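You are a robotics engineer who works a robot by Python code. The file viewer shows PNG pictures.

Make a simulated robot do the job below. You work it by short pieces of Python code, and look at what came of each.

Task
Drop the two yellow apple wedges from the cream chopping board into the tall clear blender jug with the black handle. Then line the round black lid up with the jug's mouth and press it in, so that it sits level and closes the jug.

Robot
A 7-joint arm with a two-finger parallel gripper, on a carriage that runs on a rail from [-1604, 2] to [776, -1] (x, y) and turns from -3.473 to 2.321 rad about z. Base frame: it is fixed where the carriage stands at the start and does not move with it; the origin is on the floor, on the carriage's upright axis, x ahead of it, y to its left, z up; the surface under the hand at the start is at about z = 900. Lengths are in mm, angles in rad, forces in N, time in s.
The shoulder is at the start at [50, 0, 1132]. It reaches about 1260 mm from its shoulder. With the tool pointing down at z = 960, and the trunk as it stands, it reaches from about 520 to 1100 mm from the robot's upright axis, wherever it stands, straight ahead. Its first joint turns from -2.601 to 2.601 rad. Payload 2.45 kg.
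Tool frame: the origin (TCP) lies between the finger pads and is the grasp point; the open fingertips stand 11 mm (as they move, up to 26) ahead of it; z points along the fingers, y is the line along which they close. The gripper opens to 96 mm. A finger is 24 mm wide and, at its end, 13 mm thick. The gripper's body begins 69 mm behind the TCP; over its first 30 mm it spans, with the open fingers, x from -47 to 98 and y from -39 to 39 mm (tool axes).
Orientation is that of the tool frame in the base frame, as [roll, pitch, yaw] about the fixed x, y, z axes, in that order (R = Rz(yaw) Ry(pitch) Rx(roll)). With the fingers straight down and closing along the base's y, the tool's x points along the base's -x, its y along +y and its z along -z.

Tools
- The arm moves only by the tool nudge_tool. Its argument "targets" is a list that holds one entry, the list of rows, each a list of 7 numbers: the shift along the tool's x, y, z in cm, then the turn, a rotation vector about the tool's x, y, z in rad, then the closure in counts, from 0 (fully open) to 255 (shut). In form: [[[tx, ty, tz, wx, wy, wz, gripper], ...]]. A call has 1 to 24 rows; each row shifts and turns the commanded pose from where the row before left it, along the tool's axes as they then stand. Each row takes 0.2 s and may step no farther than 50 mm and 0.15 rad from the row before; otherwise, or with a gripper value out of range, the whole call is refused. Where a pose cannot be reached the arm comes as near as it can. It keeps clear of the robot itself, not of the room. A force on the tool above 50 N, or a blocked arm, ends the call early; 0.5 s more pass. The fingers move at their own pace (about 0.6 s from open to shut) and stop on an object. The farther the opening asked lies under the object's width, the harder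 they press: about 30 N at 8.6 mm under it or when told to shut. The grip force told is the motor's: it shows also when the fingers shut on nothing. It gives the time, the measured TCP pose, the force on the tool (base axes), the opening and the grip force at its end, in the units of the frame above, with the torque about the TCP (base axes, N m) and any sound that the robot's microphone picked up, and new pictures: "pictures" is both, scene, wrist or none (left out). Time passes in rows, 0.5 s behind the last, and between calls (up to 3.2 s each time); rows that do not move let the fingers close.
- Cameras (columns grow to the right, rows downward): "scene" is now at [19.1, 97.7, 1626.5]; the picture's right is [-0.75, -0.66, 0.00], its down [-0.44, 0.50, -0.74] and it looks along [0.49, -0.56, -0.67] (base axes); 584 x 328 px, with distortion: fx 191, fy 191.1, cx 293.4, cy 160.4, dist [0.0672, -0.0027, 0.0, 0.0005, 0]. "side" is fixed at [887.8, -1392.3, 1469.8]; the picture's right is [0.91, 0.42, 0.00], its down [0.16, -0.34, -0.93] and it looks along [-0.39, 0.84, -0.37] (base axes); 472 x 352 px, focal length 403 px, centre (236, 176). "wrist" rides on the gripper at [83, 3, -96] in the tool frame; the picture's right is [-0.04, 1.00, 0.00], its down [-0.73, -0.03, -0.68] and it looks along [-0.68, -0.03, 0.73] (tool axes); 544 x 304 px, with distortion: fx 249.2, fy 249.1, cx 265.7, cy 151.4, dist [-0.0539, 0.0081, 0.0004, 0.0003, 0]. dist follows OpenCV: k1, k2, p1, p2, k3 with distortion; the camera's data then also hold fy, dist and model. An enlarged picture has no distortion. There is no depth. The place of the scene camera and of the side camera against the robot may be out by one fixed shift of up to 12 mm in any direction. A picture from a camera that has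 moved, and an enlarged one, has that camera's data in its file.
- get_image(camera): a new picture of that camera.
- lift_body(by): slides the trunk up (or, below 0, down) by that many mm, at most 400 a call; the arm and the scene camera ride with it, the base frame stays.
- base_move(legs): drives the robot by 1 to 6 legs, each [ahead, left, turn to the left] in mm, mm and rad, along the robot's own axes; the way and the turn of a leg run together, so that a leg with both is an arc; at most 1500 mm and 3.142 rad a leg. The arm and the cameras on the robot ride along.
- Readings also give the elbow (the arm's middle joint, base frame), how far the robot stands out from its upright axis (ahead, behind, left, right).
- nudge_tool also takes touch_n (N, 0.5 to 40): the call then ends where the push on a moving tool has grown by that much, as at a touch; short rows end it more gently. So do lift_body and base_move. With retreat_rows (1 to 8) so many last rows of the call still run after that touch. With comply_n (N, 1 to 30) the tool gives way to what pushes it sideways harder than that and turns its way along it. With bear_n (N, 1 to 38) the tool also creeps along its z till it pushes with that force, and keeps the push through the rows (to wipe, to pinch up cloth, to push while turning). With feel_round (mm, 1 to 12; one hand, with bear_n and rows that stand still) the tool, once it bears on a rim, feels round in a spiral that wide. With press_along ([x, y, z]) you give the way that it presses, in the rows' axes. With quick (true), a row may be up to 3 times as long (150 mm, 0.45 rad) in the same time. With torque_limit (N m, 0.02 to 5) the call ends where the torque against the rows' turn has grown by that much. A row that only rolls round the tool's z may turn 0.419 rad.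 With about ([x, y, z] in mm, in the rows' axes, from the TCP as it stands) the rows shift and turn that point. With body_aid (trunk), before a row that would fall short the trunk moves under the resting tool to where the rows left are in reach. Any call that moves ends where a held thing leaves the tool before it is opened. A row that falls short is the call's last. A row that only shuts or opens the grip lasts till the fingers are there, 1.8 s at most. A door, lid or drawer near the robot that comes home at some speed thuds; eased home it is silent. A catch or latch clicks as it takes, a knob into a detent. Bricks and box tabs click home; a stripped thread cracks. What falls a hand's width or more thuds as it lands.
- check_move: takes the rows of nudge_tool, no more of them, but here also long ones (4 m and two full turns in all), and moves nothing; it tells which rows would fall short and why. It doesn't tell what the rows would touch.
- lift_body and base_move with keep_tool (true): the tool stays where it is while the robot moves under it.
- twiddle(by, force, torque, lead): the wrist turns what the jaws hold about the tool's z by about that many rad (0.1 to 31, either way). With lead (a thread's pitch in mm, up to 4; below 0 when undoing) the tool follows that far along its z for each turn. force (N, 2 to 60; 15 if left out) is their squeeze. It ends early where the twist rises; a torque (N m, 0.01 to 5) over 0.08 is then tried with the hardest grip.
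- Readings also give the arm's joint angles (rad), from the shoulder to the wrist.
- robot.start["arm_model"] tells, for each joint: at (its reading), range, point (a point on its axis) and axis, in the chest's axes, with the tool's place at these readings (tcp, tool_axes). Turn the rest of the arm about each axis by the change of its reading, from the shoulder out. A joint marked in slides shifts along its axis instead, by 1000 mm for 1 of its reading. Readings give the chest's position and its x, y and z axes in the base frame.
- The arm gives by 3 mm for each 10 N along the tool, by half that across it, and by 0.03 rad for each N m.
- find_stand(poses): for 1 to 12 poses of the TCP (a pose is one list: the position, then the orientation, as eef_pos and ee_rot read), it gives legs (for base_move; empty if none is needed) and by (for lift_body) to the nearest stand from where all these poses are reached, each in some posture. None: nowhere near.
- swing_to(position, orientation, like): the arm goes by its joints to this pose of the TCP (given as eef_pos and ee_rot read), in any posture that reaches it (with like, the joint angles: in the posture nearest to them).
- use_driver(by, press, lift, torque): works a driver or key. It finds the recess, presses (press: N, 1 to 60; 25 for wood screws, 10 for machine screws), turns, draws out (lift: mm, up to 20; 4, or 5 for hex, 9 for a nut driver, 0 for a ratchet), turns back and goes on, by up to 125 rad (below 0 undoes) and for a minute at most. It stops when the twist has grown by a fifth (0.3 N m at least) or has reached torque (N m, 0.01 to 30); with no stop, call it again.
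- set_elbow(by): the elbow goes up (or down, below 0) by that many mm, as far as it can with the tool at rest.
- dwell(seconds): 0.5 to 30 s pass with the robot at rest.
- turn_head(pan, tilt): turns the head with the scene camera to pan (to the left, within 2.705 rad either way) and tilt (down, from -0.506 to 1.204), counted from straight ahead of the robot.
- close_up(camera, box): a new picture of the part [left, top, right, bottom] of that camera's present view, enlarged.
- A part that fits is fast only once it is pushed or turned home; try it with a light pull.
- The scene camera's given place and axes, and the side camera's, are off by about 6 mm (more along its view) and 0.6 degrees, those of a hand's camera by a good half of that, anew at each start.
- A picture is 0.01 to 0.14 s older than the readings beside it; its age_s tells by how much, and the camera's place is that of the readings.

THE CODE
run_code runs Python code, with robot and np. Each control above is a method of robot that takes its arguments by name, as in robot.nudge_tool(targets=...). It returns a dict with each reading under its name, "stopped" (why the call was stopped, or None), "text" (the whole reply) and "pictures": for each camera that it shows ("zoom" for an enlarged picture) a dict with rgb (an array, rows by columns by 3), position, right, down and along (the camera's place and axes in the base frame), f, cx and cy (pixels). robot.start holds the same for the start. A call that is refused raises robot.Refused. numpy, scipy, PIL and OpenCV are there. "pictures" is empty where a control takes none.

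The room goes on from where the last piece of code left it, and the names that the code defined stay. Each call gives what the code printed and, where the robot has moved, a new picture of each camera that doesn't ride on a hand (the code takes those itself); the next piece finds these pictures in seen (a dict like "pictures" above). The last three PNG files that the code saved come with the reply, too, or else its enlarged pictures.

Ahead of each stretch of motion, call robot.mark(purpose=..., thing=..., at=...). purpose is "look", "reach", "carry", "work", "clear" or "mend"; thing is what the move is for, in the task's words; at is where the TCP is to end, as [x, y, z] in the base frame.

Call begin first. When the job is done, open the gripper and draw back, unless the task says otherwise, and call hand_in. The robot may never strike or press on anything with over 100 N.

Request:
begin()

```text
The code runs in /workdir/runs/start0.
time: 0.0
eef_pos: [1.6, -567.8, 1000.1]
ee_rot: [-3.141, -0.001, 3.14]
wrist_force: [0.3, 0.5, -0.1]
wrist_torque: [-0.01, -0.03, -0.02]
width: 96.3
grip_force: 0.0
joint angles: [1.656, 1.717, 0.058, 0.058, 0.0, -1.717, -1.656]
elbow: [11.4, -469.5, 1203.9]
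trunk travel left (down, up): [-637.0, 73.0]
robot x, y, heading: [2.3, -3.2, 0.001]
stands out: [986.0, 1815.0, 262.0, 638.0]
chest position: [-0.4, 0.3, 1131.6]
chest axes: [[1.0, 0.0, 0.0], [0.0, 1.0, -0.0002], [0.0, 0.0002, 1.0]]
head pan, tilt: [-0.846, 0.735]
at 0 s; pictures: scene, side
```

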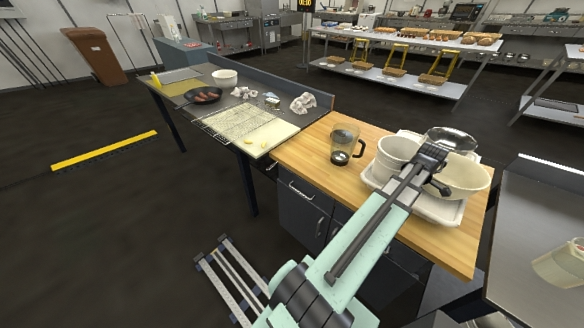

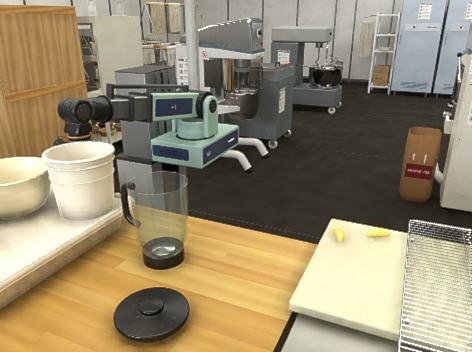

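```python
import json
print({k:v for k,v in robot.start.items() if k not in('pictures','text')})
for k,p in robot.start['pictures'].items(): print(k,{a:b for a,b in p.items() if a!='rgb'})
from PIL import Image
def save(p,name): Image.fromarray(np.asarray(p['rgb']).astype(np.uint8)).save(name)
w=robot.get_image(camera='wrist'); print(w['text']); w=w['pictures']['wrist']; save(w,'w.png')
z1=robot.close_up(camera='scene',box=[210,90,390,191])['pictures']['zoom']; save(z1,'z1.png')
z2=robot.close_up(camera='side',box=[90,150,270,352])['pictures']['zoom']; save(z2,'z2.png')
print({a:b for a,b in z1.items() if a!='rgb'}, z1['rgb'].shape, z2['rgb'].shape)
print({a:b for a,b in w.items() if a!='rgb'})
```

```text
{'stopped': None, 'time': 0.0, 'eef_pos': [1.6, -567.8, 1000.1], 'ee_rot': [-3.141, -0.001, 3.14], 'wrist_force': [0.3, 0.5, -0.1], 'wrist_torque': [-0.01, -0.03, -0.02], 'width': 96.3, 'grip_force': 0.0, 'joint angles': [1.656, 1.717, 0.058, 0.058, 0.0, -1.717, -1.656], 'elbow': [11.4, -469.5, 1203.9], 'trunk travel left (down, up)': [-637.0, 73.0], 'robot x, y, heading': [2.3, -3.2, 0.001], 'stands out': [986.0, 1815.0, 262.0, 638.0], 'chest position': [-0.4, 0.3, 1131.6], 'chest axes': [[1.0, 0.0, 0.0], [0.0, 1.0, -0.0002], [0.0, 0.0002, 1.0]], 'head pan, tilt': [-0.846, 0.735], 'arm_model': {'at': [1.65562, 1.71758, 0.05829, 0.05829, -0.00017, -1.7181, -1.65544], 'range': [[-2.56563, 2.56563], [0.66323, 2.40855], [0.0, 0.29671], [0.0, 0.29671], [-2.86234, 2.86234], [-2.00713, 2.00713], [-3.00197, 3.00197]], 'point': [[50.0, -0.1, -130.0], [50.0, -0.2, 0.0], [16.6, -392.8, 58.2], [10.0, -470.1, 69.7], [10.0, -470.1, 69.7], [1.6, -568.6, 84.3], [1.6, -568.6, 19.3]], 'axis': [[0.0, 0.0002, -1.0], [-0.9964, 0.0848, 0.0], [-0.0839, -0.9857, 0.1462], [-0.0839, -0.9857,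 0.1462], [-0.0839, -0.9857, 0.1462], [-0.9964, 0.0848, 0.0001], [-0.0001, 0.0007, -1.0]], 'slides': [False, False, True, True, False, False, False], 'tcp': [1.6, -568.5, -132.3], 'tool_axes': [[-1.0, 0.0002, 0.0001], [0.0002, 1.0, 0.0007], [-0.0001, 0.0007, -1.0]]}}
scene {'position': array([  19.1,   97.7, 1626.5]), 'right': array([-7.491e-01, -6.625e-01,  1.000e-04]), 'down': array([-0.4437,  0.5016, -0.7426]), 'along': array([ 0.4919, -0.5563, -0.6697]), 'f': 191.0, 'cx': 293.4, 'cy': 160.4, 'fy': 191.1, 'dist': array([ 0.0672, -0.0027,  0.    ,  0.0005,  0.    ]), 'model': 'radial', 'age_s': 0.037}
wrist {'position': array([ -80.8, -565.1, 1097.7]), 'right': array([4.020e-02, 9.992e-01, 8.000e-04]), 'down': array([ 0.7335, -0.03  ,  0.679 ]), 'along': array([ 0.6785, -0.0266, -0.7341]), 'f': 249.2, 'cx': 265.7, 'cy': 151.4, 'fy': 249.1, 'dist': array([-0.0539,  0.0081,  0.0004,  0.0003,  0.    ]), 'model': 'radial', 'age_s': 0.041}
side {'position': array([  887.8, -1392.3,  1469.8]), 'right': array([0.9077, 0.4195, 0.    ]), 'down': array([ 0.1562, -0.338 , -0.9281]), 'along': array([-0.3894,  0.8424, -0.3724]), 'f': 402.9, 'cx': 236.0, 'cy': 176.0, 'age_s': 0.037}
taken
{'position': array([  19.1,   97.7, 1626.5]), 'right': array([-7.491e-01, -6.625e-01,  1.000e-04]), 'down': array([-0.4437,  0.5016, -0.7426]), 'along': array([ 0.4919, -0.5563, -0.6697]), 'f': 623.5, 'cx': 271.4, 'cy': 227.4, 'age_s': 0.037} (327, 584, 3) (352, 472, 3)
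{'position': array([ -80.8, -565.1, 1097.7]), 'right': array([4.020e-02, 9.992e-01, 8.000e-04]), 'down': array([ 0.7335, -0.03  ,  0.679 ]), 'along': array([ 0.6785, -0.0266, -0.7341]), 'f': 249.2, 'cx': 265.7, 'cy': 151.4, 'fy': 249.1, 'dist': array([-0.0539,  0.0081,  0.0004,  0.0003,  0.    ]), 'model': 'radial', 'age_s': 0.041}
at 0 s; pictures: w.png, z1.png, z2.png
```

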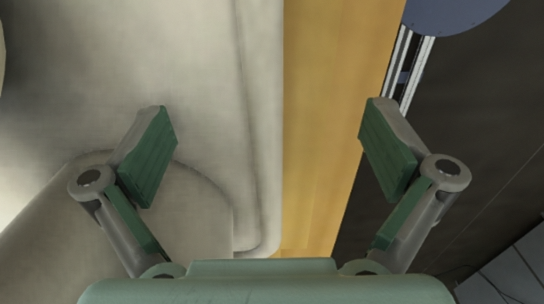

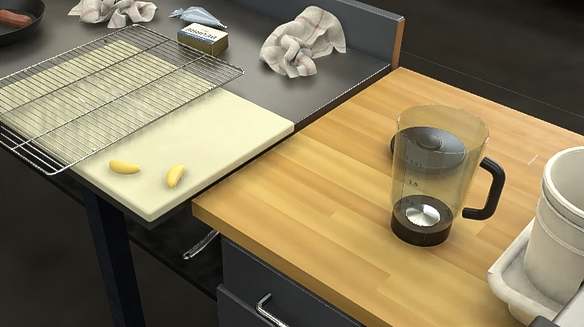

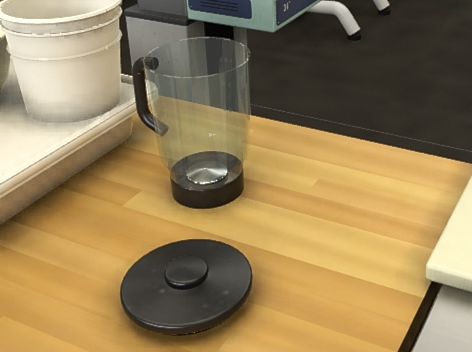

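```python
import cv2
Z={}
def zoom(cam,box,name,up=2):
    p=robot.close_up(camera=cam,box=box)['pictures']['zoom']; Z[name]=p
    im=Image.fromarray(np.asarray(p['rgb']).astype(np.uint8))
    if up!=1: im=im.resize((im.width*up,im.height*up),Image.BICUBIC)
    im.save(name+'.png'); print(name,p['rgb'].shape,p['f'],p['cx'],p['cy']); return p
zoom('scene',[225,125,289,161],'sc_w')
zoom('side',[320,205,400,265],'si_w')
zoom('scene',[302,118,396,171],'sc_j')
```

```text
sc_w (327, 584, 3) 1740.7 621.4 321.4
si_w (352, 472, 3) 2363.9 -491.5 -170.1
sc_j (327, 584, 3) 1184.7 -46.9 261.7
at 0 s; pictures: sc_w.png, si_w.png, sc_j.png
```

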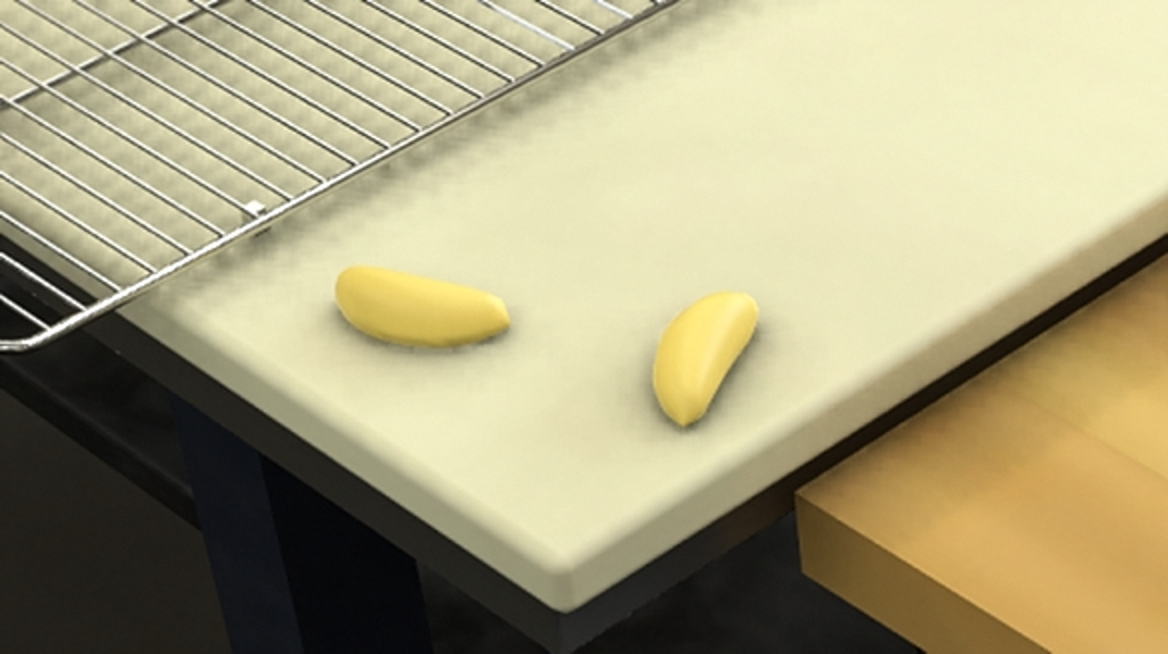

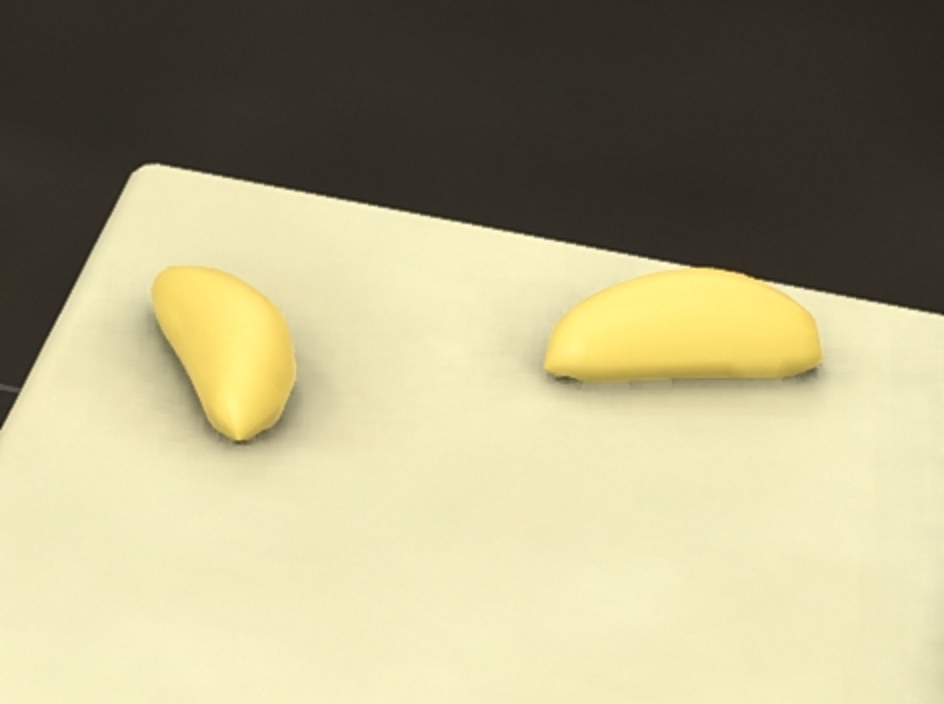

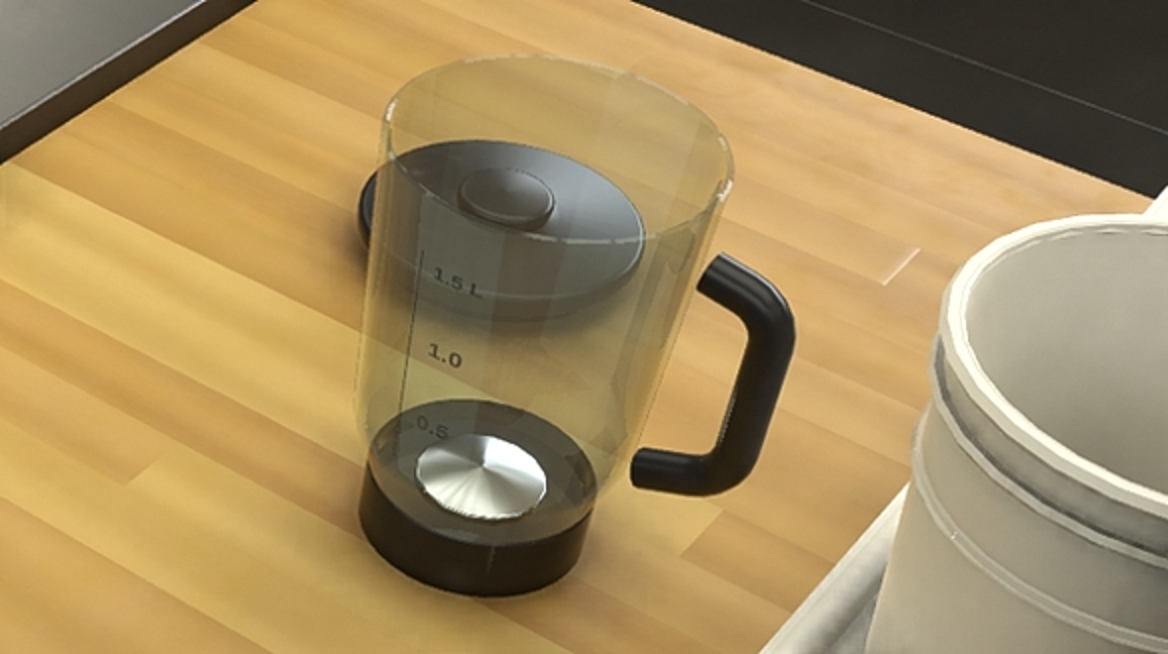

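```python
zoom('side',[85,162,233,272],'si_j')
zoom('side',[105,280,199,350],'si_l')
```

```text
si_j (352, 472, 3) 1285.1 481.6 45.2
si_l (352, 472, 3) 2023.3 657.8 -522.0
at 0 s; pictures: si_j.png, si_l.png
```

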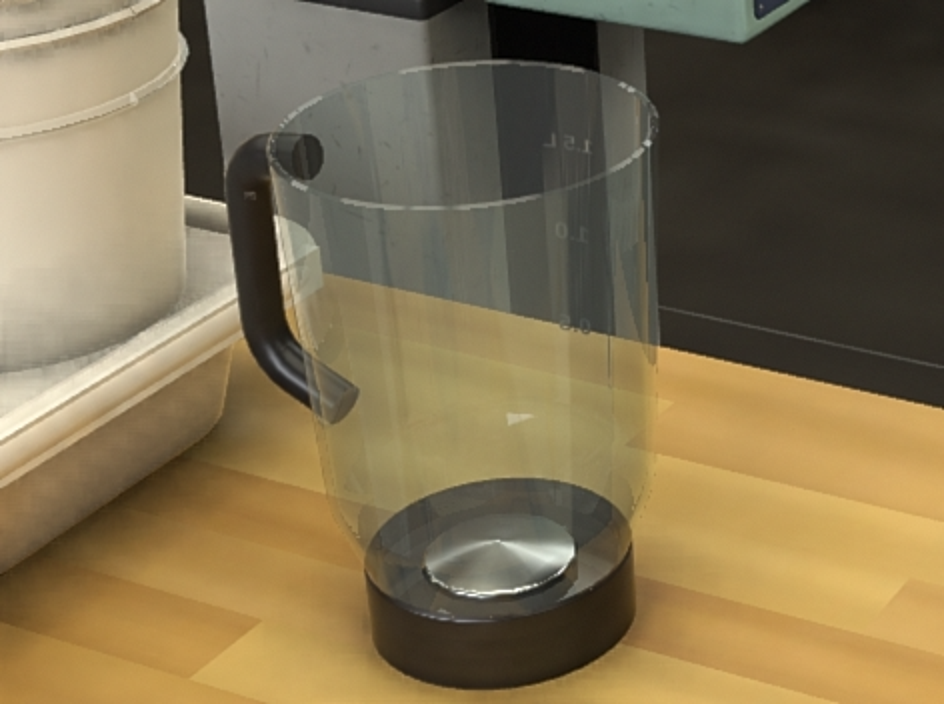

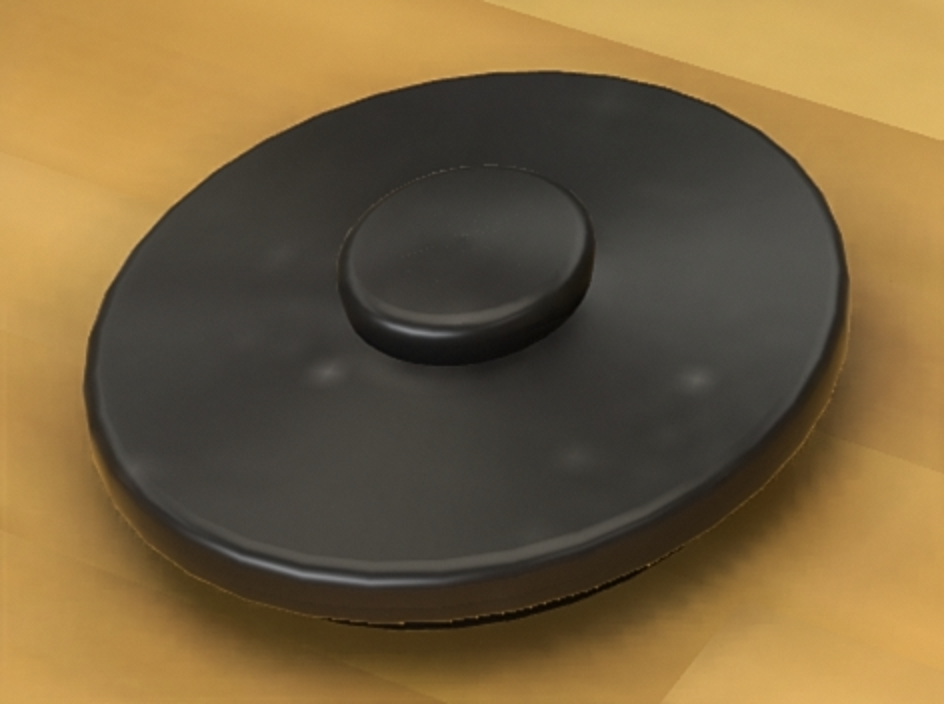

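```python
from scipy.optimize import least_squares
from scipy.spatial.transform import Rotation as Rot
def ray(p,u,v,up=1):
    u=(u+0.5)/up-0.5; v=(v+0.5)/up-0.5
    if 'dist' in p and p['dist'] is not None:
        K=np.array([[p['f'],0,p['cx']],[0,p.get('fy',p['f']),p['cy']],[0,0,1]])
        x,y=cv2.undistortPoints(np.array([[[u,v]]],float),K,np.array(p['dist'],float))[0,0]
    else: x=(u-p['cx'])/p['f']; y=(v-p['cy'])/p['f']
    d=x*np.array(p['right'])+y*np.array(p['down'])+np.array(p['along'])
    return np.array(p['position'],float),d/np.linalg.norm(d)
def proj(p,X,up=1):
    X=np.atleast_2d(X)-np.array(p['position'])
    c=np.stack([X@np.array(p['right']),X@np.array(p['down']),X@np.array(p['along'])],1)
    if 'dist' in p and p['dist'] is not None:
        K=np.array([[p['f'],0,p['cx']],[0,p.get('fy',p['f']),p['cy']],[0,0,1]])
        uv=cv2.projectPoints(c,np.zeros(3),np.zeros(3),K,np.array(p['dist'],float))[0][:,0]
    else: uv=c[:,:2]/c[:,2:]*p['f']+[p['cx'],p['cy']]
    return (uv+0.5)*up-0.5
def tri(*rays):
    A=np.zeros((3,3));b=np.zeros(3)
    for o,d in rays:
        M=np.eye(3)-np.outer(d,d);A+=M;b+=M@o
    X=np.linalg.solve(A,b)
    return X.round(1),[round(float(np.linalg.norm(np.cross(X-o,d))),1) for o,d in rays]
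def onz(r,z): o,d=r; return o+d*(z-o[2])/d[2]
def T(a,ua,b,ub): return tri(ray(Z[a],*ua,2),ray(Z[b],*ub,2))
print('A tip near robot',T('sc_w',(684,422),'si_w',(165,283)))
print('A tip far',T('sc_w',(750,300),'si_w',(240,436)))
print('B tip -x',T('sc_w',(508,318),'si_w',(547,366)))
print('B tip +x',T('sc_w',(342,283),'si_w',(820,355)))
print('board corner',T('sc_w',(565,572),'si_w',(143,166)))
print('jug cone',T('sc_j',(484,463),'si_j',(498,541)))
print('knob',T('sc_j',(507,193),'si_l',(466,240)))
def fitc(obs,x0):
    def res(x):
        r=[]
        th=np.linspace(0,2*np.pi,1441)
        C=np.stack([x[0]+x[3]*np.cos(th),x[1]+x[3]*np.sin(th),np.full_like(th,x[2])],1)
        for n,pts in obs:
            for u,v in pts:
                P=onz(ray(Z[n],u,v,2),x[2]); r.append(np.hypot(P[0]-x[0],P[1]-x[1])-x[3])
        return r
    s=least_squares(res,x0); return s.x.round(1),np.std(s.fun).round(2)
rim_sc=[(385,120),(392,98),(440,65),(520,54),(600,64),(680,102),(720,138),(732,180),(715,208),(650,237),(590,241),(520,233),(440,199),(397,160)]
rim_si=[(270,150),(290,115),(320,97),(410,68),(500,61),(560,65),(630,88),(656,120),(645,150),(600,175),(520,200),(430,208),(350,201),(295,182)]
print('rim',fitc([('sc_j',rim_sc),('si_j',rim_si)],[350,-600,1100,65]))
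base_sc=[(360,515),(375,552),(420,584),(480,596),(540,588),(577,560)]
base_si=[(374,645),(400,671),(450,686),(500,688),(560,677),(610,652),(634,620)]
print('base',fitc([('sc_j',base_sc),('si_j',base_si)],[350,-600,900,50]))
bt_sc=[(369,455),(400,413),(470,399),(540,413),(585,447),(597,485),(570,526),(490,545),(420,526),(380,492)]
bt_si=[(364,560),(390,516),(450,487),(520,477),(590,490),(628,520),(632,550),(600,590),(540,614),(470,622),(400,606)]
print('basetop',fitc([('sc_j',bt_sc),('si_j',bt_si)],[350,-600,930,50]))
for z in (1090,1100,1110,1120):
    for n,pts in (('sc_j',rim_sc),('si_j',rim_si)):
        P=np.array([onz(ray(Z[n],u,v,2),z) for u,v in pts])
        s=least_squares(lambda x:np.hypot(P[:,0]-x[0],P[:,1]-x[1])-x[2],[*P[:,:2].mean(0),60]);print(z,n,s.x.round(1),np.std(s.fun).round(2))
```

```text
A tip near robot (array([ 727.5, -432.9,  940.8]), [2.3, 2.3])
A tip far (array([ 757.4, -490.6,  941. ]), [0.6, 0.6])
B tip -x (array([ 811.8, -432.2,  940. ]), [1.3, 1.3])
B tip +x (array([ 865.7, -406.5,  942.2]), [1.4, 1.4])
board corner (array([ 707.9, -365.5,  933.3]), [2.9, 2.9])
jug cone (array([ 360.3, -682. ,  932.8]), [1.1, 1.1])
knob (array([ 463.2, -873.1,  935.1]), [0.9, 0.9])
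rim (array([ 357.5, -678.3, 1105.2,   68.6]), np.float64(1.59))
base (array([ 327.6, -631.8,  871.7,   66.5]), np.float64(14.87))
basetop (array([ 360.1, -681. ,  930. ,   51.6]), np.float64(1.18))
1090 sc_j [ 368.3 -700.2   69.7] 1.36
1090 si_j [ 334.4 -649.1   72.5] 0.54
1100 sc_j [ 361.8 -685.3   68.4] 1.34
1100 si_j [ 349.  -668.6   70.6] 0.53
1110 sc_j [ 355.3 -670.4   67.1] 1.31
1110 si_j [ 363.6 -688.2   68.7] 0.51
1120 sc_j [ 348.8 -655.6   65.8] 1.29
1120 si_j [ 378.1 -707.8   66.7] 0.5
at 0 s; pictures: none, as the robot has not moved
```

```python
def fit1(n,pts,z):
    P=np.array([onz(ray(Z[n],u,v,2),z) for u,v in pts])
    s=least_squares(lambda x:np.hypot(P[:,0]-x[0],P[:,1]-x[1])-x[2],[*P[:,:2].mean(0),60]);return s.x.round(1),np.std(s.fun).round(2)
print('base',fit1('sc_j',base_sc,900),fit1('si_j',base_si,900))
lid_si=[(92,380),(110,300),(170,208),(260,143),(370,96),(520,71),(640,82),(740,120),(810,185),(840,270),(820,360),(750,452),(640,520),(520,566),(400,582),(260,568),(160,520),(105,450)]
lid_sc=[(372,190),(400,155),(470,139),(540,148),(600,175),(640,220),(640,255),(600,285),(530,299),(470,293)]
print('lid top',fitc([('sc_j',lid_sc),('si_l',lid_si)],[463,-873,920,72]))
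for z in (915,920,925,930): print(z,fit1('si_l',lid_si,z),fit1('sc_j',lid_sc,z))
kn_si=[(345,270),(360,222),(410,182),(480,165),(540,176),(582,210),(588,245),(560,290),(500,322),(430,332),(370,314)]
kn_sc=[(460,190),(475,172),(505,167),(535,177),(552,200),(540,218),(510,222),(475,212)]
print('knob',fitc([('sc_j',kn_sc),('si_l',kn_si)],[463,-873,935,20]))
for z in (932,935,938): print(z,fit1('si_l',kn_si,z))
def zfor(n,uv,c,r,near=True):
    o,d=ray(Z[n],*uv,2); a=d[:2]@d[:2]; b=2*d[:2]@(o[:2]-c); cc=(o[:2]-c)@(o[:2]-c)-r*r
    t=(-b-(1 if near else -1)*np.sqrt(b*b-4*a*cc))/2/a; return (o+t*d).round(1)
c=np.array([463.2,-873.1])
print('knob bottom',zfor('si_l',(450,366),c,21),'lid edge bottom',zfor('si_l',(400,622),c,70),'plug',zfor('si_l',(430,630),c,62))
for n in ('sc_w','si_w'):
    im=np.asarray(Z[n]['rgb']).astype(int)
    m=((im[...,0]-im[...,2])>85)&(im[...,1]>150)&(im[...,0]-im[...,1]<45)
    k,l,st,ce=cv2.connectedComponentsWithStats(m.astype(np.uint8))
    for i in range(1,k):
        if st[i,4]>800:
            ys,xs=np.nonzero(l==i); P=np.array([onz(ray(Z[n],x,y),942) for x,y in zip(xs[::3],ys[::3])])
            r=cv2.minAreaRect(P[:,:2].astype(np.float32)); print(n,ce[i]*2,P.mean(0).round(1),np.round(r[0],1),np.round(r[1],1),round(r[2],1))
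zoom('scene',[340,110,520,211],'sc_b'); zoom('side',[0,80,200,230],'si_b'); zoom('side',[280,170,472,352],'si_r');
```

```text
base (array([ 360.6, -678.1,   50.4]), np.float64(0.57)) (array([ 359.3, -681.2,   52.4]), np.float64(0.38))
lid top (array([ 463.3, -874.1,  920. ,   72.8]), np.float64(1.56))
915 (array([ 458.8, -869.7,   74.3]), np.float64(0.69)) (array([ 467.3, -880.4,   72.1]), np.float64(1.3))
920 (array([ 462.6, -874.4,   73.6]), np.float64(0.68)) (array([ 464.2, -873.5,   71.6]), np.float64(1.29))
925 (array([ 466.5, -879.1,   73. ]), np.float64(0.67)) (array([ 461. , -866.7,   71.1]), np.float64(1.28))
930 (array([ 470.4, -883.9,   72.3]), np.float64(0.67)) (array([ 457.9, -859.8,   70.5]), np.float64(1.27))
knob (array([ 463.3, -873.4,  933.9,   24.3]), np.float64(0.92))
932 (array([ 461.1, -872. ,   24.3]), np.float64(0.44))
935 (array([ 463.5, -874.9,   24.2]), np.float64(0.44))
938 (array([ 465.8, -877.8,   24.1]), np.float64(0.44))
knob bottom [ 471.2 -892.5  922.2] lid edge bottom [ 491.  -937.4  905.6] plug [ 490.5 -928.8  895.9]
sc_w [415.03236797 304.98977853] [ 835.8 -414.9  942. ] [ 834.5 -413.8] [64.9 32.4] 21.4
sc_w [700.00837599 350.84132154] [ 747.  -460.4  942. ] [ 747.6 -457.6] [27.7 68.7] 25.9
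sc_w [1062.90426275  512.26401118] [ 603.3 -479.8  942. ] [ 620.9 -479.2] [ 90.  153.1] 42.4
si_w [226.77577197 344.63657957] [ 747.6 -454.   942. ] [ 749.6 -455.6] [28.  74.6] 23.5
si_w [683.75989575 328.83792149] [ 838.3 -404.6  942. ] [ 834.3 -403.2] [66.9 47.9] 26.4
sc_b (327, 584, 3) 624.5 -126.8 163.1
si_b (352, 472, 3) 945.6 553.8 225.3
si_r (352, 472, 3) 779.3 15.6 11.6
at 0 s; pictures: sc_b.png, si_b.png, si_r.png
```

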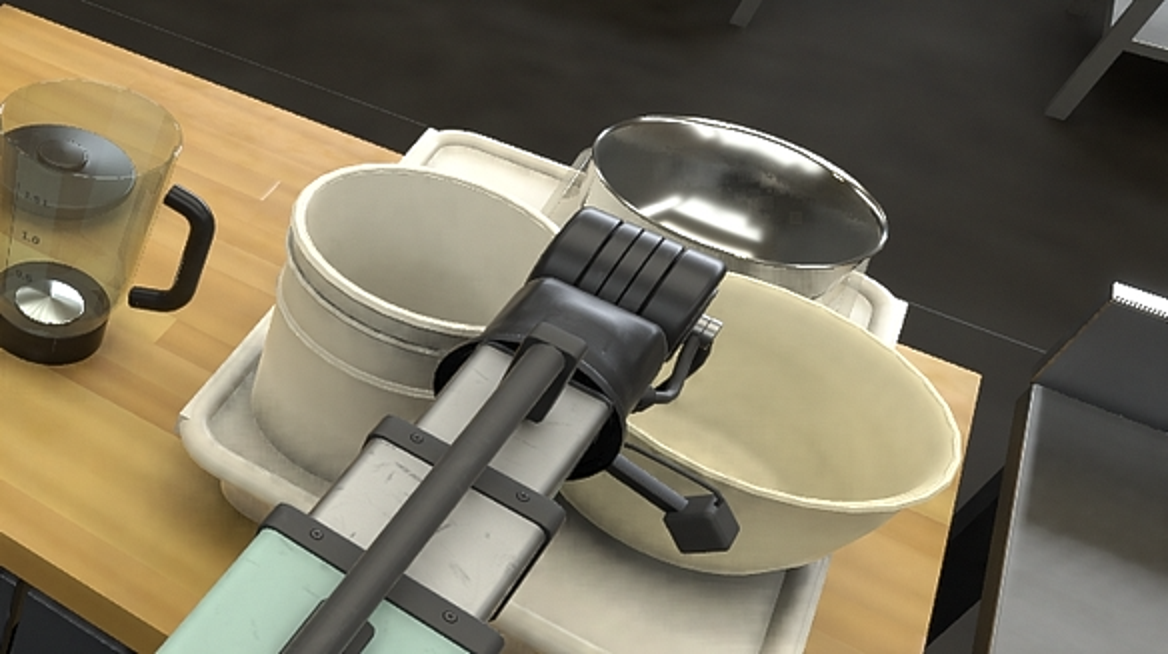

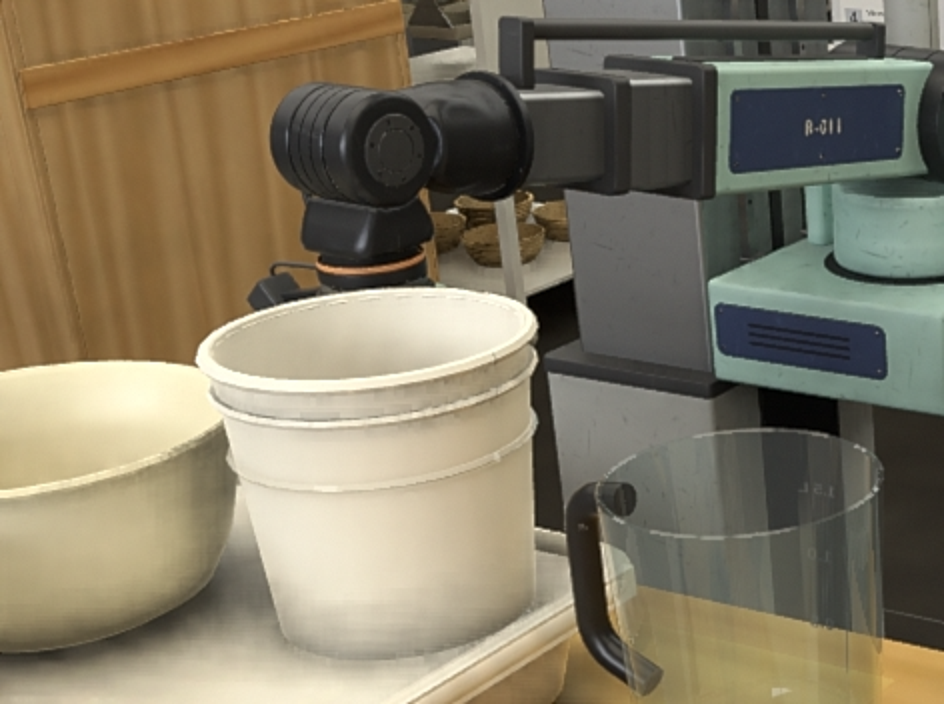

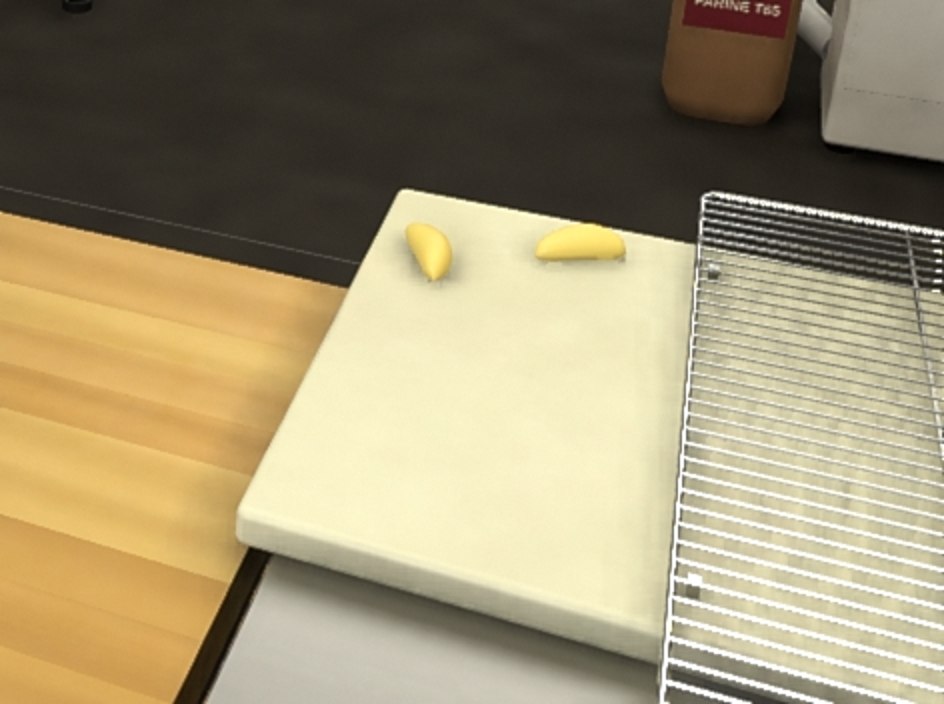

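```python
b_sc=[(291,215),(305,185),(350,166),(420,167),(490,189),(545,218),(305,262),(360,305),(440,333)]
b_si=[(197,358),(225,324),(300,299),(400,288),(490,295),(535,320),(500,358),(420,380),(320,391),(240,386)]
print('bucket',fitc([('sc_b',b_sc),('si_b',b_si)],[130,-700,1150,90]))
print('bucket base',fit1('si_b',[(280,630),(310,652),(380,659),(450,648),(510,622),(535,600)],975))
print('rack foot',T('sc_w',(255,208),'si_r',(713,268)))
print('tray corner',T('sc_b',(181,417),'si_b',(630,553)))
for uv in [(705,195),(690,400),(665,650)]: print(onz(ray(Z['si_r'],*uv,2),950).round())
print('handle',T('sc_j',(715,275),'si_j',(305,157)),T('sc_j',(638,470),'si_j',(345,405)),T('sc_j',(770,330),'si_j',(248,185)))
def Rm(rpy): return Rot.from_euler('xyz',rpy).as_matrix()
def down(a):  # tool x at azimuth a (rad), z down
    x=np.array([np.cos(a),np.sin(a),0]); z=np.array([0,0,-1.]); return np.stack([x,np.cross(z,x),z],1)
def pose(p,a): return [*map(float,p),*map(float,Rot.from_matrix(down(a)).as_euler('xyz'))]
d=np.radians
print(robot.find_stand(poses=[pose([747,-458,945],d(117)),pose([836,-412,945],d(205)),pose([359,-680,1130],d(160)),pose([463,-874,930],d(120)),pose([359,-680,1180],d(120))]))
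```

```text
bucket (array([  98. , -654.3, 1137.8,   90.5]), np.float64(3.79))
bucket base (array([  98.1, -658.9,   72.1]), np.float64(0.33))
rack foot (array([ 918.7, -411. ,  945.9]), [1.9, 1.9])
tray corner (array([ 193.1, -569.7,  985.9]), [3.7, 3.7])
[ 910. -311.  950.]
[ 915. -575.  950.]
[ 917. -781.  950.]
handle (array([ 280.1, -676.3, 1079. ]), [1.3, 1.3]) (array([ 288.5, -676.6,  973.4]), [2.1, 2.1]) (array([ 254. , -679.5, 1063.5]), [1.8, 1.8])
{'stopped': None, 'text': 'legs: [[76.2, -0.1, 0.0]]\nby: 0.0', 'legs': [[76.2, -0.1, 0.0]], 'by': 0.0, 'pictures': {}}
at 0 s; pictures: scene, side
```

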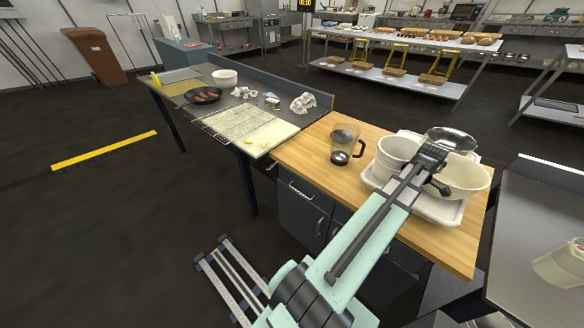

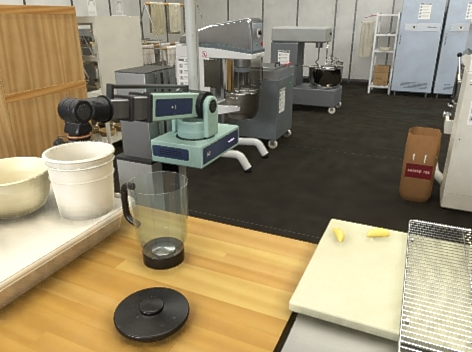

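```python
from scipy.interpolate import PchipInterpolator
S={'last':robot.start}
def show(r):
    print({k:r.get(k) for k in ('stopped','time','eef_pos','ee_rot','wrist_force','wrist_torque','width','grip_force','joint angles','chest position')})
    extra=[l for l in r['text'].split('\n') if not any(l.startswith(k) for k in ('time','eef_pos','ee_rot','wrist_','width','grip_force','joint','elbow','trunk','robot x','stands','chest','head'))]
    if extra: print(extra)
def cur():
    r=S['last']; R=Rm(r['ee_rot']); return np.array(r['eef_pos'],float),R,np.arctan2(R[1,0],R[0,0])%(2*np.pi)
def cnt(w): return float(np.clip(round(255*(1-w/96.)),0,255))
def rows_from(poses,grips):
    p,R,_=cur(); rows=[]
    for (q,Q),g in zip(poses,grips):
        rows.append([*map(float,R.T@(q-p)/10),*map(float,Rot.from_matrix(R.T@Q).as_rotvec()),float(g)]); p,R=q,Q
    return rows
def path(wps,az,g,step=36,n=None,g0=None,gfrac=0.3):
    p,R,a0=cur(); P=np.array([p]+[np.array(w,float) for w in wps])
    s=np.r_[0,np.cumsum(np.linalg.norm(np.diff(P,axis=0),axis=1))]; f=PchipInterpolator(s,P)
    Q=down(az) if np.isscalar(az) else az
    rv=Rot.from_matrix(R.T@Q).as_rotvec()
    if n is None: n=int(max(2,np.ceil(s[-1]*1.3/step),np.ceil(np.linalg.norm(rv)*1.3/0.14)))
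    t=np.arange(1,n+1)/n; e=0.5*t+0.5*(3*t**2-2*t**3)
    poses=[(f(k*s[-1]),R@Rot.from_rotvec(rv*k).as_matrix()) for k in e]
    return rows_from(poses,[g if (g0 is None or k>=gfrac) else g0 for k in e])
def go(rows,**k):
    r=robot.nudge_tool(targets=[rows],**k); S['last']=r; show(r); return r
rows=path([[-3,-535,1025],[0,-475,1060]],d(140),cnt(60),g0=0,gfrac=0.35)
print(np.round(rows,2)); c_=robot.check_move(targets=[rows]); print(c_['text'])
```

```text
[[ 1.80e-01  8.50e-01 -6.90e-01 -0.00e+00 -0.00e+00  7.00e-02  0.00e+00]
 [ 2.90e-01  1.23e+00 -9.60e-01 -0.00e+00 -0.00e+00  1.00e-01  0.00e+00]
 [ 3.30e-01  1.49e+00 -1.06e+00 -0.00e+00 -0.00e+00  1.20e-01  9.60e+01]
 [ 4.60e-01  1.59e+00 -1.06e+00 -0.00e+00 -0.00e+00  1.20e-01  9.60e+01]
 [ 5.90e-01  1.50e+00 -9.50e-01 -0.00e+00 -0.00e+00  1.20e-01  9.60e+01]
 [ 6.10e-01  1.26e+00 -7.60e-01 -0.00e+00 -0.00e+00  1.00e-01  9.60e+01]
 [ 4.80e-01  8.70e-01 -5.00e-01 -0.00e+00 -0.00e+00  7.00e-02  9.60e+01]]
every row is in reach
at 0 s; pictures: scene, side
```

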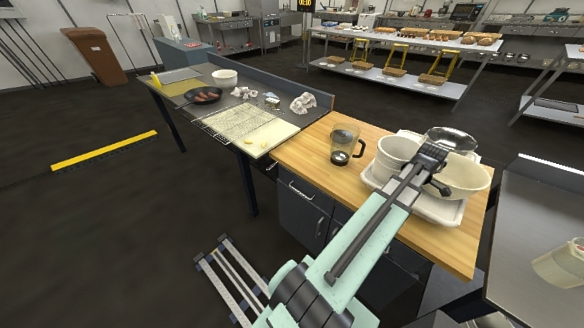

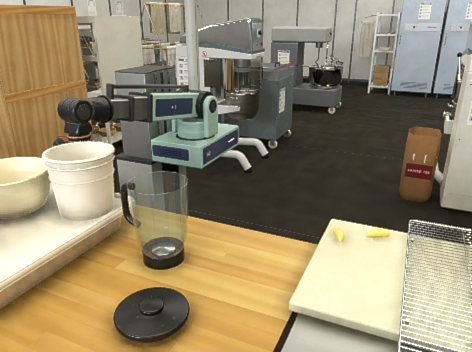

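```python
robot.mark(purpose='reach',thing='first yellow apple wedge',at=[747,-458,961])
r=go(rows)
if r['stopped'] is None and r['eef_pos'][1]>-482:
    r=robot.base_move(legs=[[530,0,0]]); S['last']=r; print(r['text'])
W={}
def wpic(name,up=2):
    p=robot.get_image(camera='wrist')['pictures']['wrist']; Z[name]=p; W[name]=S['last']
    im=Image.fromarray(np.asarray(p['rgb']).astype(np.uint8)); im.resize((im.width*up,im.height*up),Image.BICUBIC).save(name+'.png'); return p
wpic('w1');
```

```text
{'stopped': None, 'time': 2.1, 'eef_pos': [-0.7, -476.4, 1060.8], 'ee_rot': [3.141, -0.001, 2.447], 'wrist_force': [-0.2, 0.5, 0.6], 'wrist_torque': [0.0, 0.0, -0.05], 'width': 60.2, 'grip_force': 0.1, 'joint angles': [1.677, 1.864, 0.021, 0.021, -0.002, -1.866, -0.981], 'chest position': [-0.4, 0.1, 1131.7]}
time: 5.3
eef_pos: [538.8, -477.4, 1060.2]
ee_rot: [3.139, -0.003, 2.462]
wrist_force: [0.0, -0.1, 0.6]
wrist_torque: [0.02, -0.01, 0.0]
width: 60.2
grip_force: 0.0
joint angles: [1.677, 1.864, 0.021, 0.021, -0.002, -1.866, -0.981]
elbow: [546.1, -382.9, 1248.4]
trunk travel left (down, up): [-637.0, 73.0]
robot x, y, heading: [530.8, 0.9, 0.019]
stands out: [455.0, 2348.0, 263.0, 521.0]
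chest position: [532.4, -0.2, 1132.1]
chest axes: [[0.9999, 0.0145, 0.0002], [-0.0145, 0.9999, -0.0002], [-0.0002, 0.0002, 1.0]]
head pan, tilt: [-0.846, 0.735]
at 5 s; pictures: scene, side, w1.png
```

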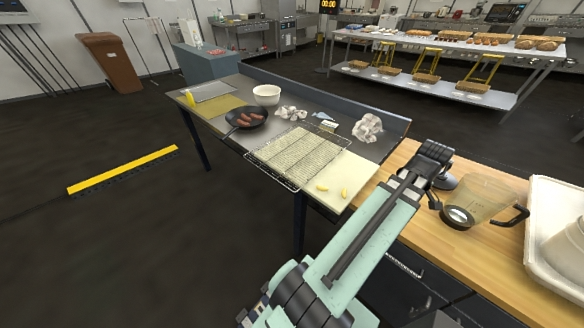

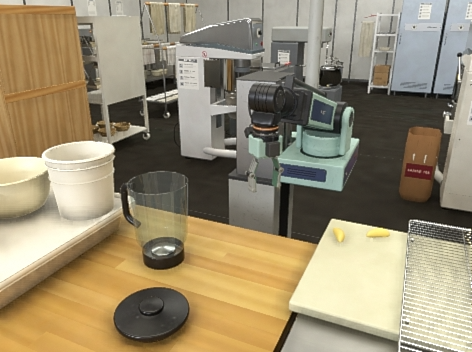

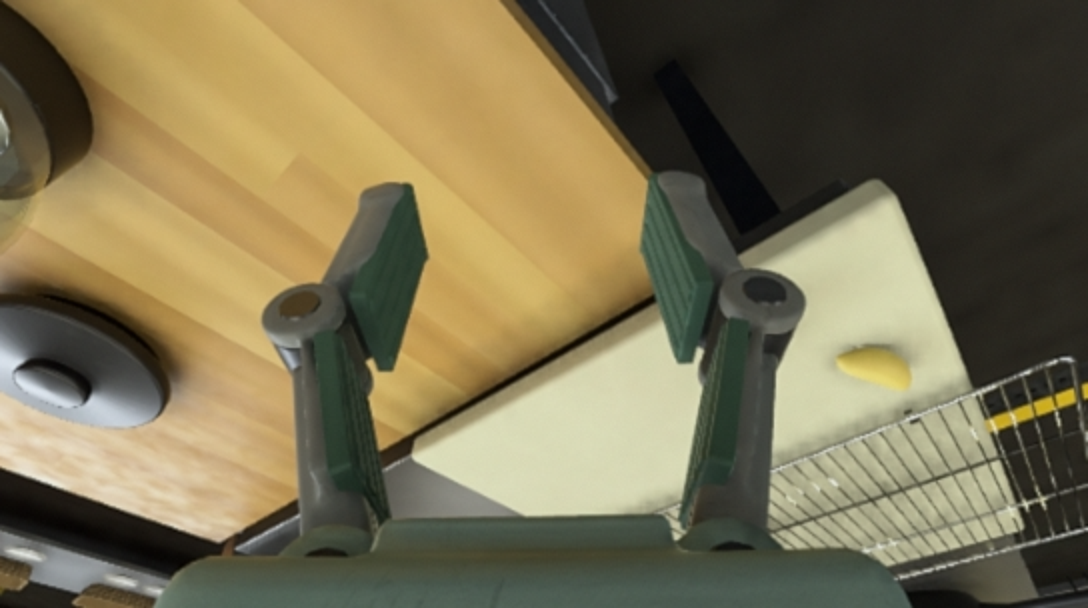

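```python
zoom('scene',[300,175,372,216],'sc2_w')
zoom('scene',[415,163,540,233],'sc2_j')
zoom('wrist',[0,140,140,220],'w1_l');
```

```text
sc2_w (327, 584, 3) 1529.4 -45.2 -115.5
sc2_j (327, 584, 3) 921.9 -537.3 -11.5
w1_l (307, 544, 3) 874.9 991.6 47.1
at 5 s; pictures: sc2_w.png, sc2_j.png, w1_l.png
```

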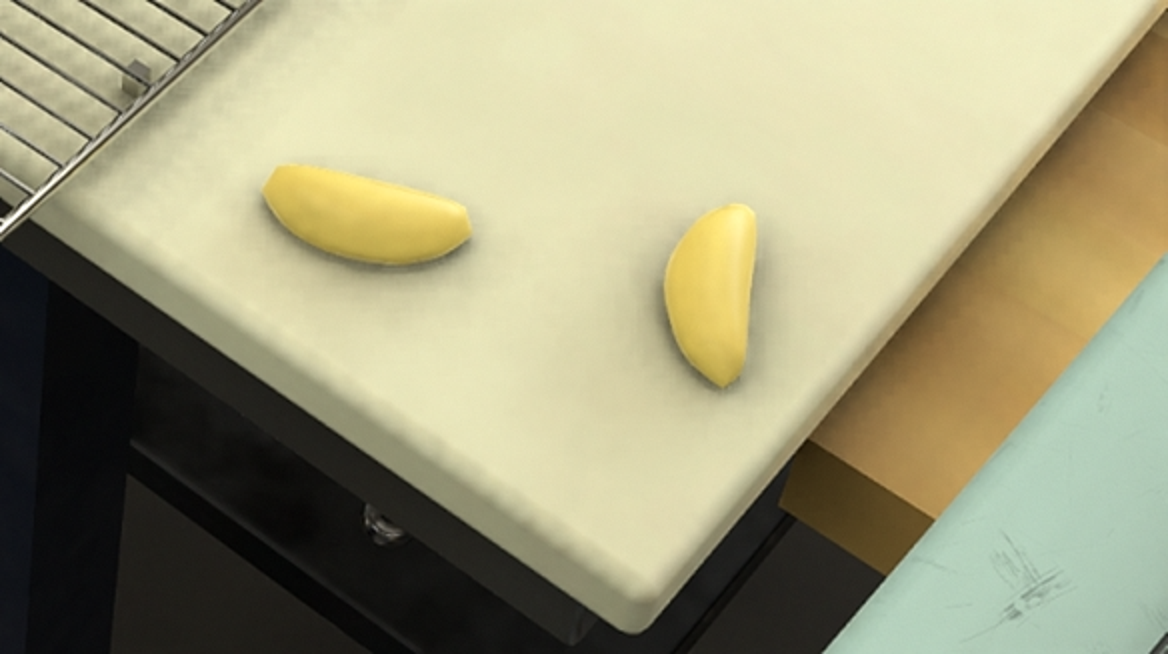

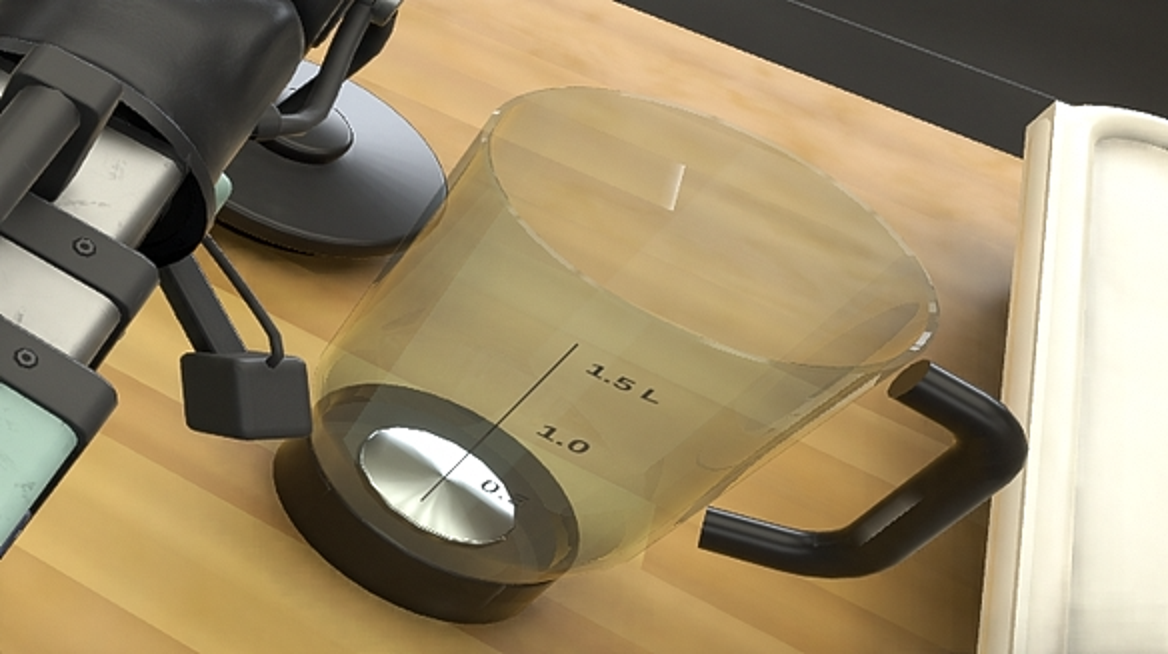

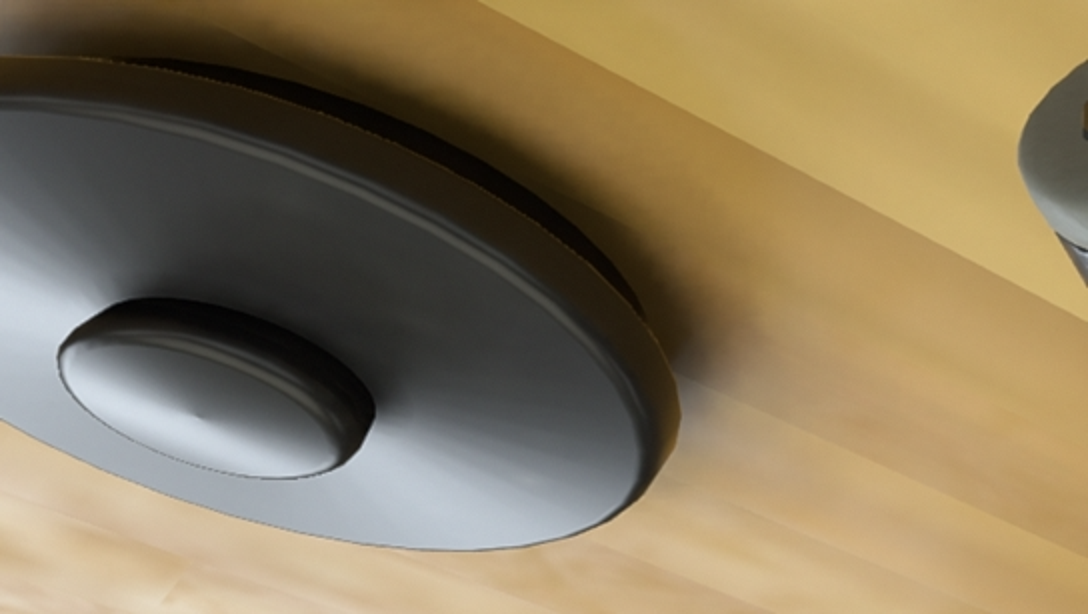

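```python
def TT(*a): return tri(*[ray(Z[n],*uv,2) for n,uv in a])
print('A near',TT(('sc_w',(684,422)),('si_w',(165,283)),('sc2_w',(723,386))))
print('A far',TT(('sc_w',(750,300)),('si_w',(240,436)),('sc2_w',(742,208))))
print('B -x',TT(('sc_w',(508,318)),('si_w',(547,366)),('sc2_w',(471,232)),('w1',(837,362))))
print('corner',TT(('sc_w',(565,572)),('si_w',(143,166)),('sc2_w',(640,603)),('w1',(886,190))))
print('foot',TT(('sc_w',(255,208)),('si_r',(713,268)),('sc2_w',(136,69)),('w1',(914,420))))
print('cone',TT(('sc_j',(484,463)),('si_j',(498,541)),('sc2_j',(443,472))))
print('knob',TT(('sc_j',(507,193)),('si_l',(466,240)),('w1_l',(198,415))))
rim_sc2=[(487,135),(497,110),(530,92),(580,86),(660,98),(760,140),(850,198),(915,263),(936,310),(922,345),(860,366),(790,364),(700,338),(610,294),(540,240),(500,190)]
print('rim',fitc([('sc_j',rim_sc),('si_j',rim_si),('sc2_j',rim_sc2)],[350,-600,1100,65]),fit1('sc2_j',rim_sc2,1106))
def wedges(n,z=942,amin=500):
    im=np.asarray(Z[n]['rgb']).astype(int)
    m=((im[...,0]-im[...,2])>70)&(im[...,1]>110)&(im[...,0]-im[...,1]<35)
    k,l,st,ce=cv2.connectedComponentsWithStats(m.astype(np.uint8))
    for i in range(1,k):
        if st[i,4]>amin:
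            ys,xs=np.nonzero(l==i); P=np.array([onz(ray(Z[n],x,y),z) for x,y in zip(xs[::2],ys[::2])])
            m_=P[:,:2].mean(0); w,v=np.linalg.eigh(np.cov(P[:,:2].T)); q=(P[:,:2]-m_)@v
            print(n,(ce[i]*2).round(),'mean',m_.round(1),'boxc',(m_+v@((q.max(0)+q.min(0))/2)).round(1),'size',np.ptp(q,axis=0).round(1),'az',round(np.degrees(np.arctan2(v[1,1],v[0,1]))%180,1))
wedges('sc2_w')
```

```text
A near (array([ 727.5, -431.5,  939.9]), [2.9, 2.1, 1.7])
A far (array([ 757. , -489.4,  940.3]), [1.4, 0.7, 1.4])
B -x (array([ 811.2, -432.2,  937.6]), [1.4, 3.3, 2.1, 3.5])
corner (array([ 706.8, -364.4,  928.9]), [3.5, 5.9, 3.5, 8.6])
foot (array([ 918.4, -410.2,  943.5]), [1.9, 3.5, 0.8, 3.5])
cone (array([ 362.2, -682.3,  931.5]), [0.6, 3.2, 3.8])
knob (array([ 459.5, -873. ,  938.6]), [4.7, 4.5, 8.4])
rim (array([ 360.3, -676.7, 1104.6,   68.2]), np.float64(3.75)) (array([ 366.4, -671.6,   66.7]), np.float64(1.15))
sc2_w [1014.  314.] mean [ 679.6 -505.1] boxc [ 676.6 -513.8] size [ 37.2 171.6] az 91.2
sc2_w [364. 214.] mean [ 835.2 -410.9] boxc [ 834.6 -409.9] size [30.6 60.4] az 25.5
sc2_w [713. 290.] mean [ 746.5 -454.9] boxc [ 748.1 -454.5] size [24.  66.3] az 116.7
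at 5 s; pictures: none, as the robot has not moved
```

```python
rows=path([[650,-478,1052],[725,-462,1025],[748,-456,1000]],d(117),cnt(60))
c_=robot.check_move(targets=[rows]); print(c_['text'])
if 'every row' in c_['text']:
    go(rows); wpic('w2'); zoom('wrist',[180,10,360,111],'w2_z'); zoom('side',[290,170,400,252],'si2')
```

```text
every row is in reach
{'stopped': None, 'time': 7.6, 'eef_pos': [746.9, -454.1, 1000.2], 'ee_rot': [3.14, -0.002, 2.04], 'wrist_force': [0.5, -0.3, -0.6], 'wrist_torque': [0.0, 0.03, 0.0], 'width': 60.2, 'grip_force': 0.1, 'joint angles': [1.237, 1.744, 0.016, 0.016, 0.002, -1.745, -0.12], 'chest position': [532.1, -1.9, 1131.4]}
w2_z (307, 544, 3) 731.9 259.0 425.9
si2 (352, 472, 3) 1729.0 -231.7 25.8
at 8 s; pictures: scene, side, w2.png, w2_z.png, si2.png
```

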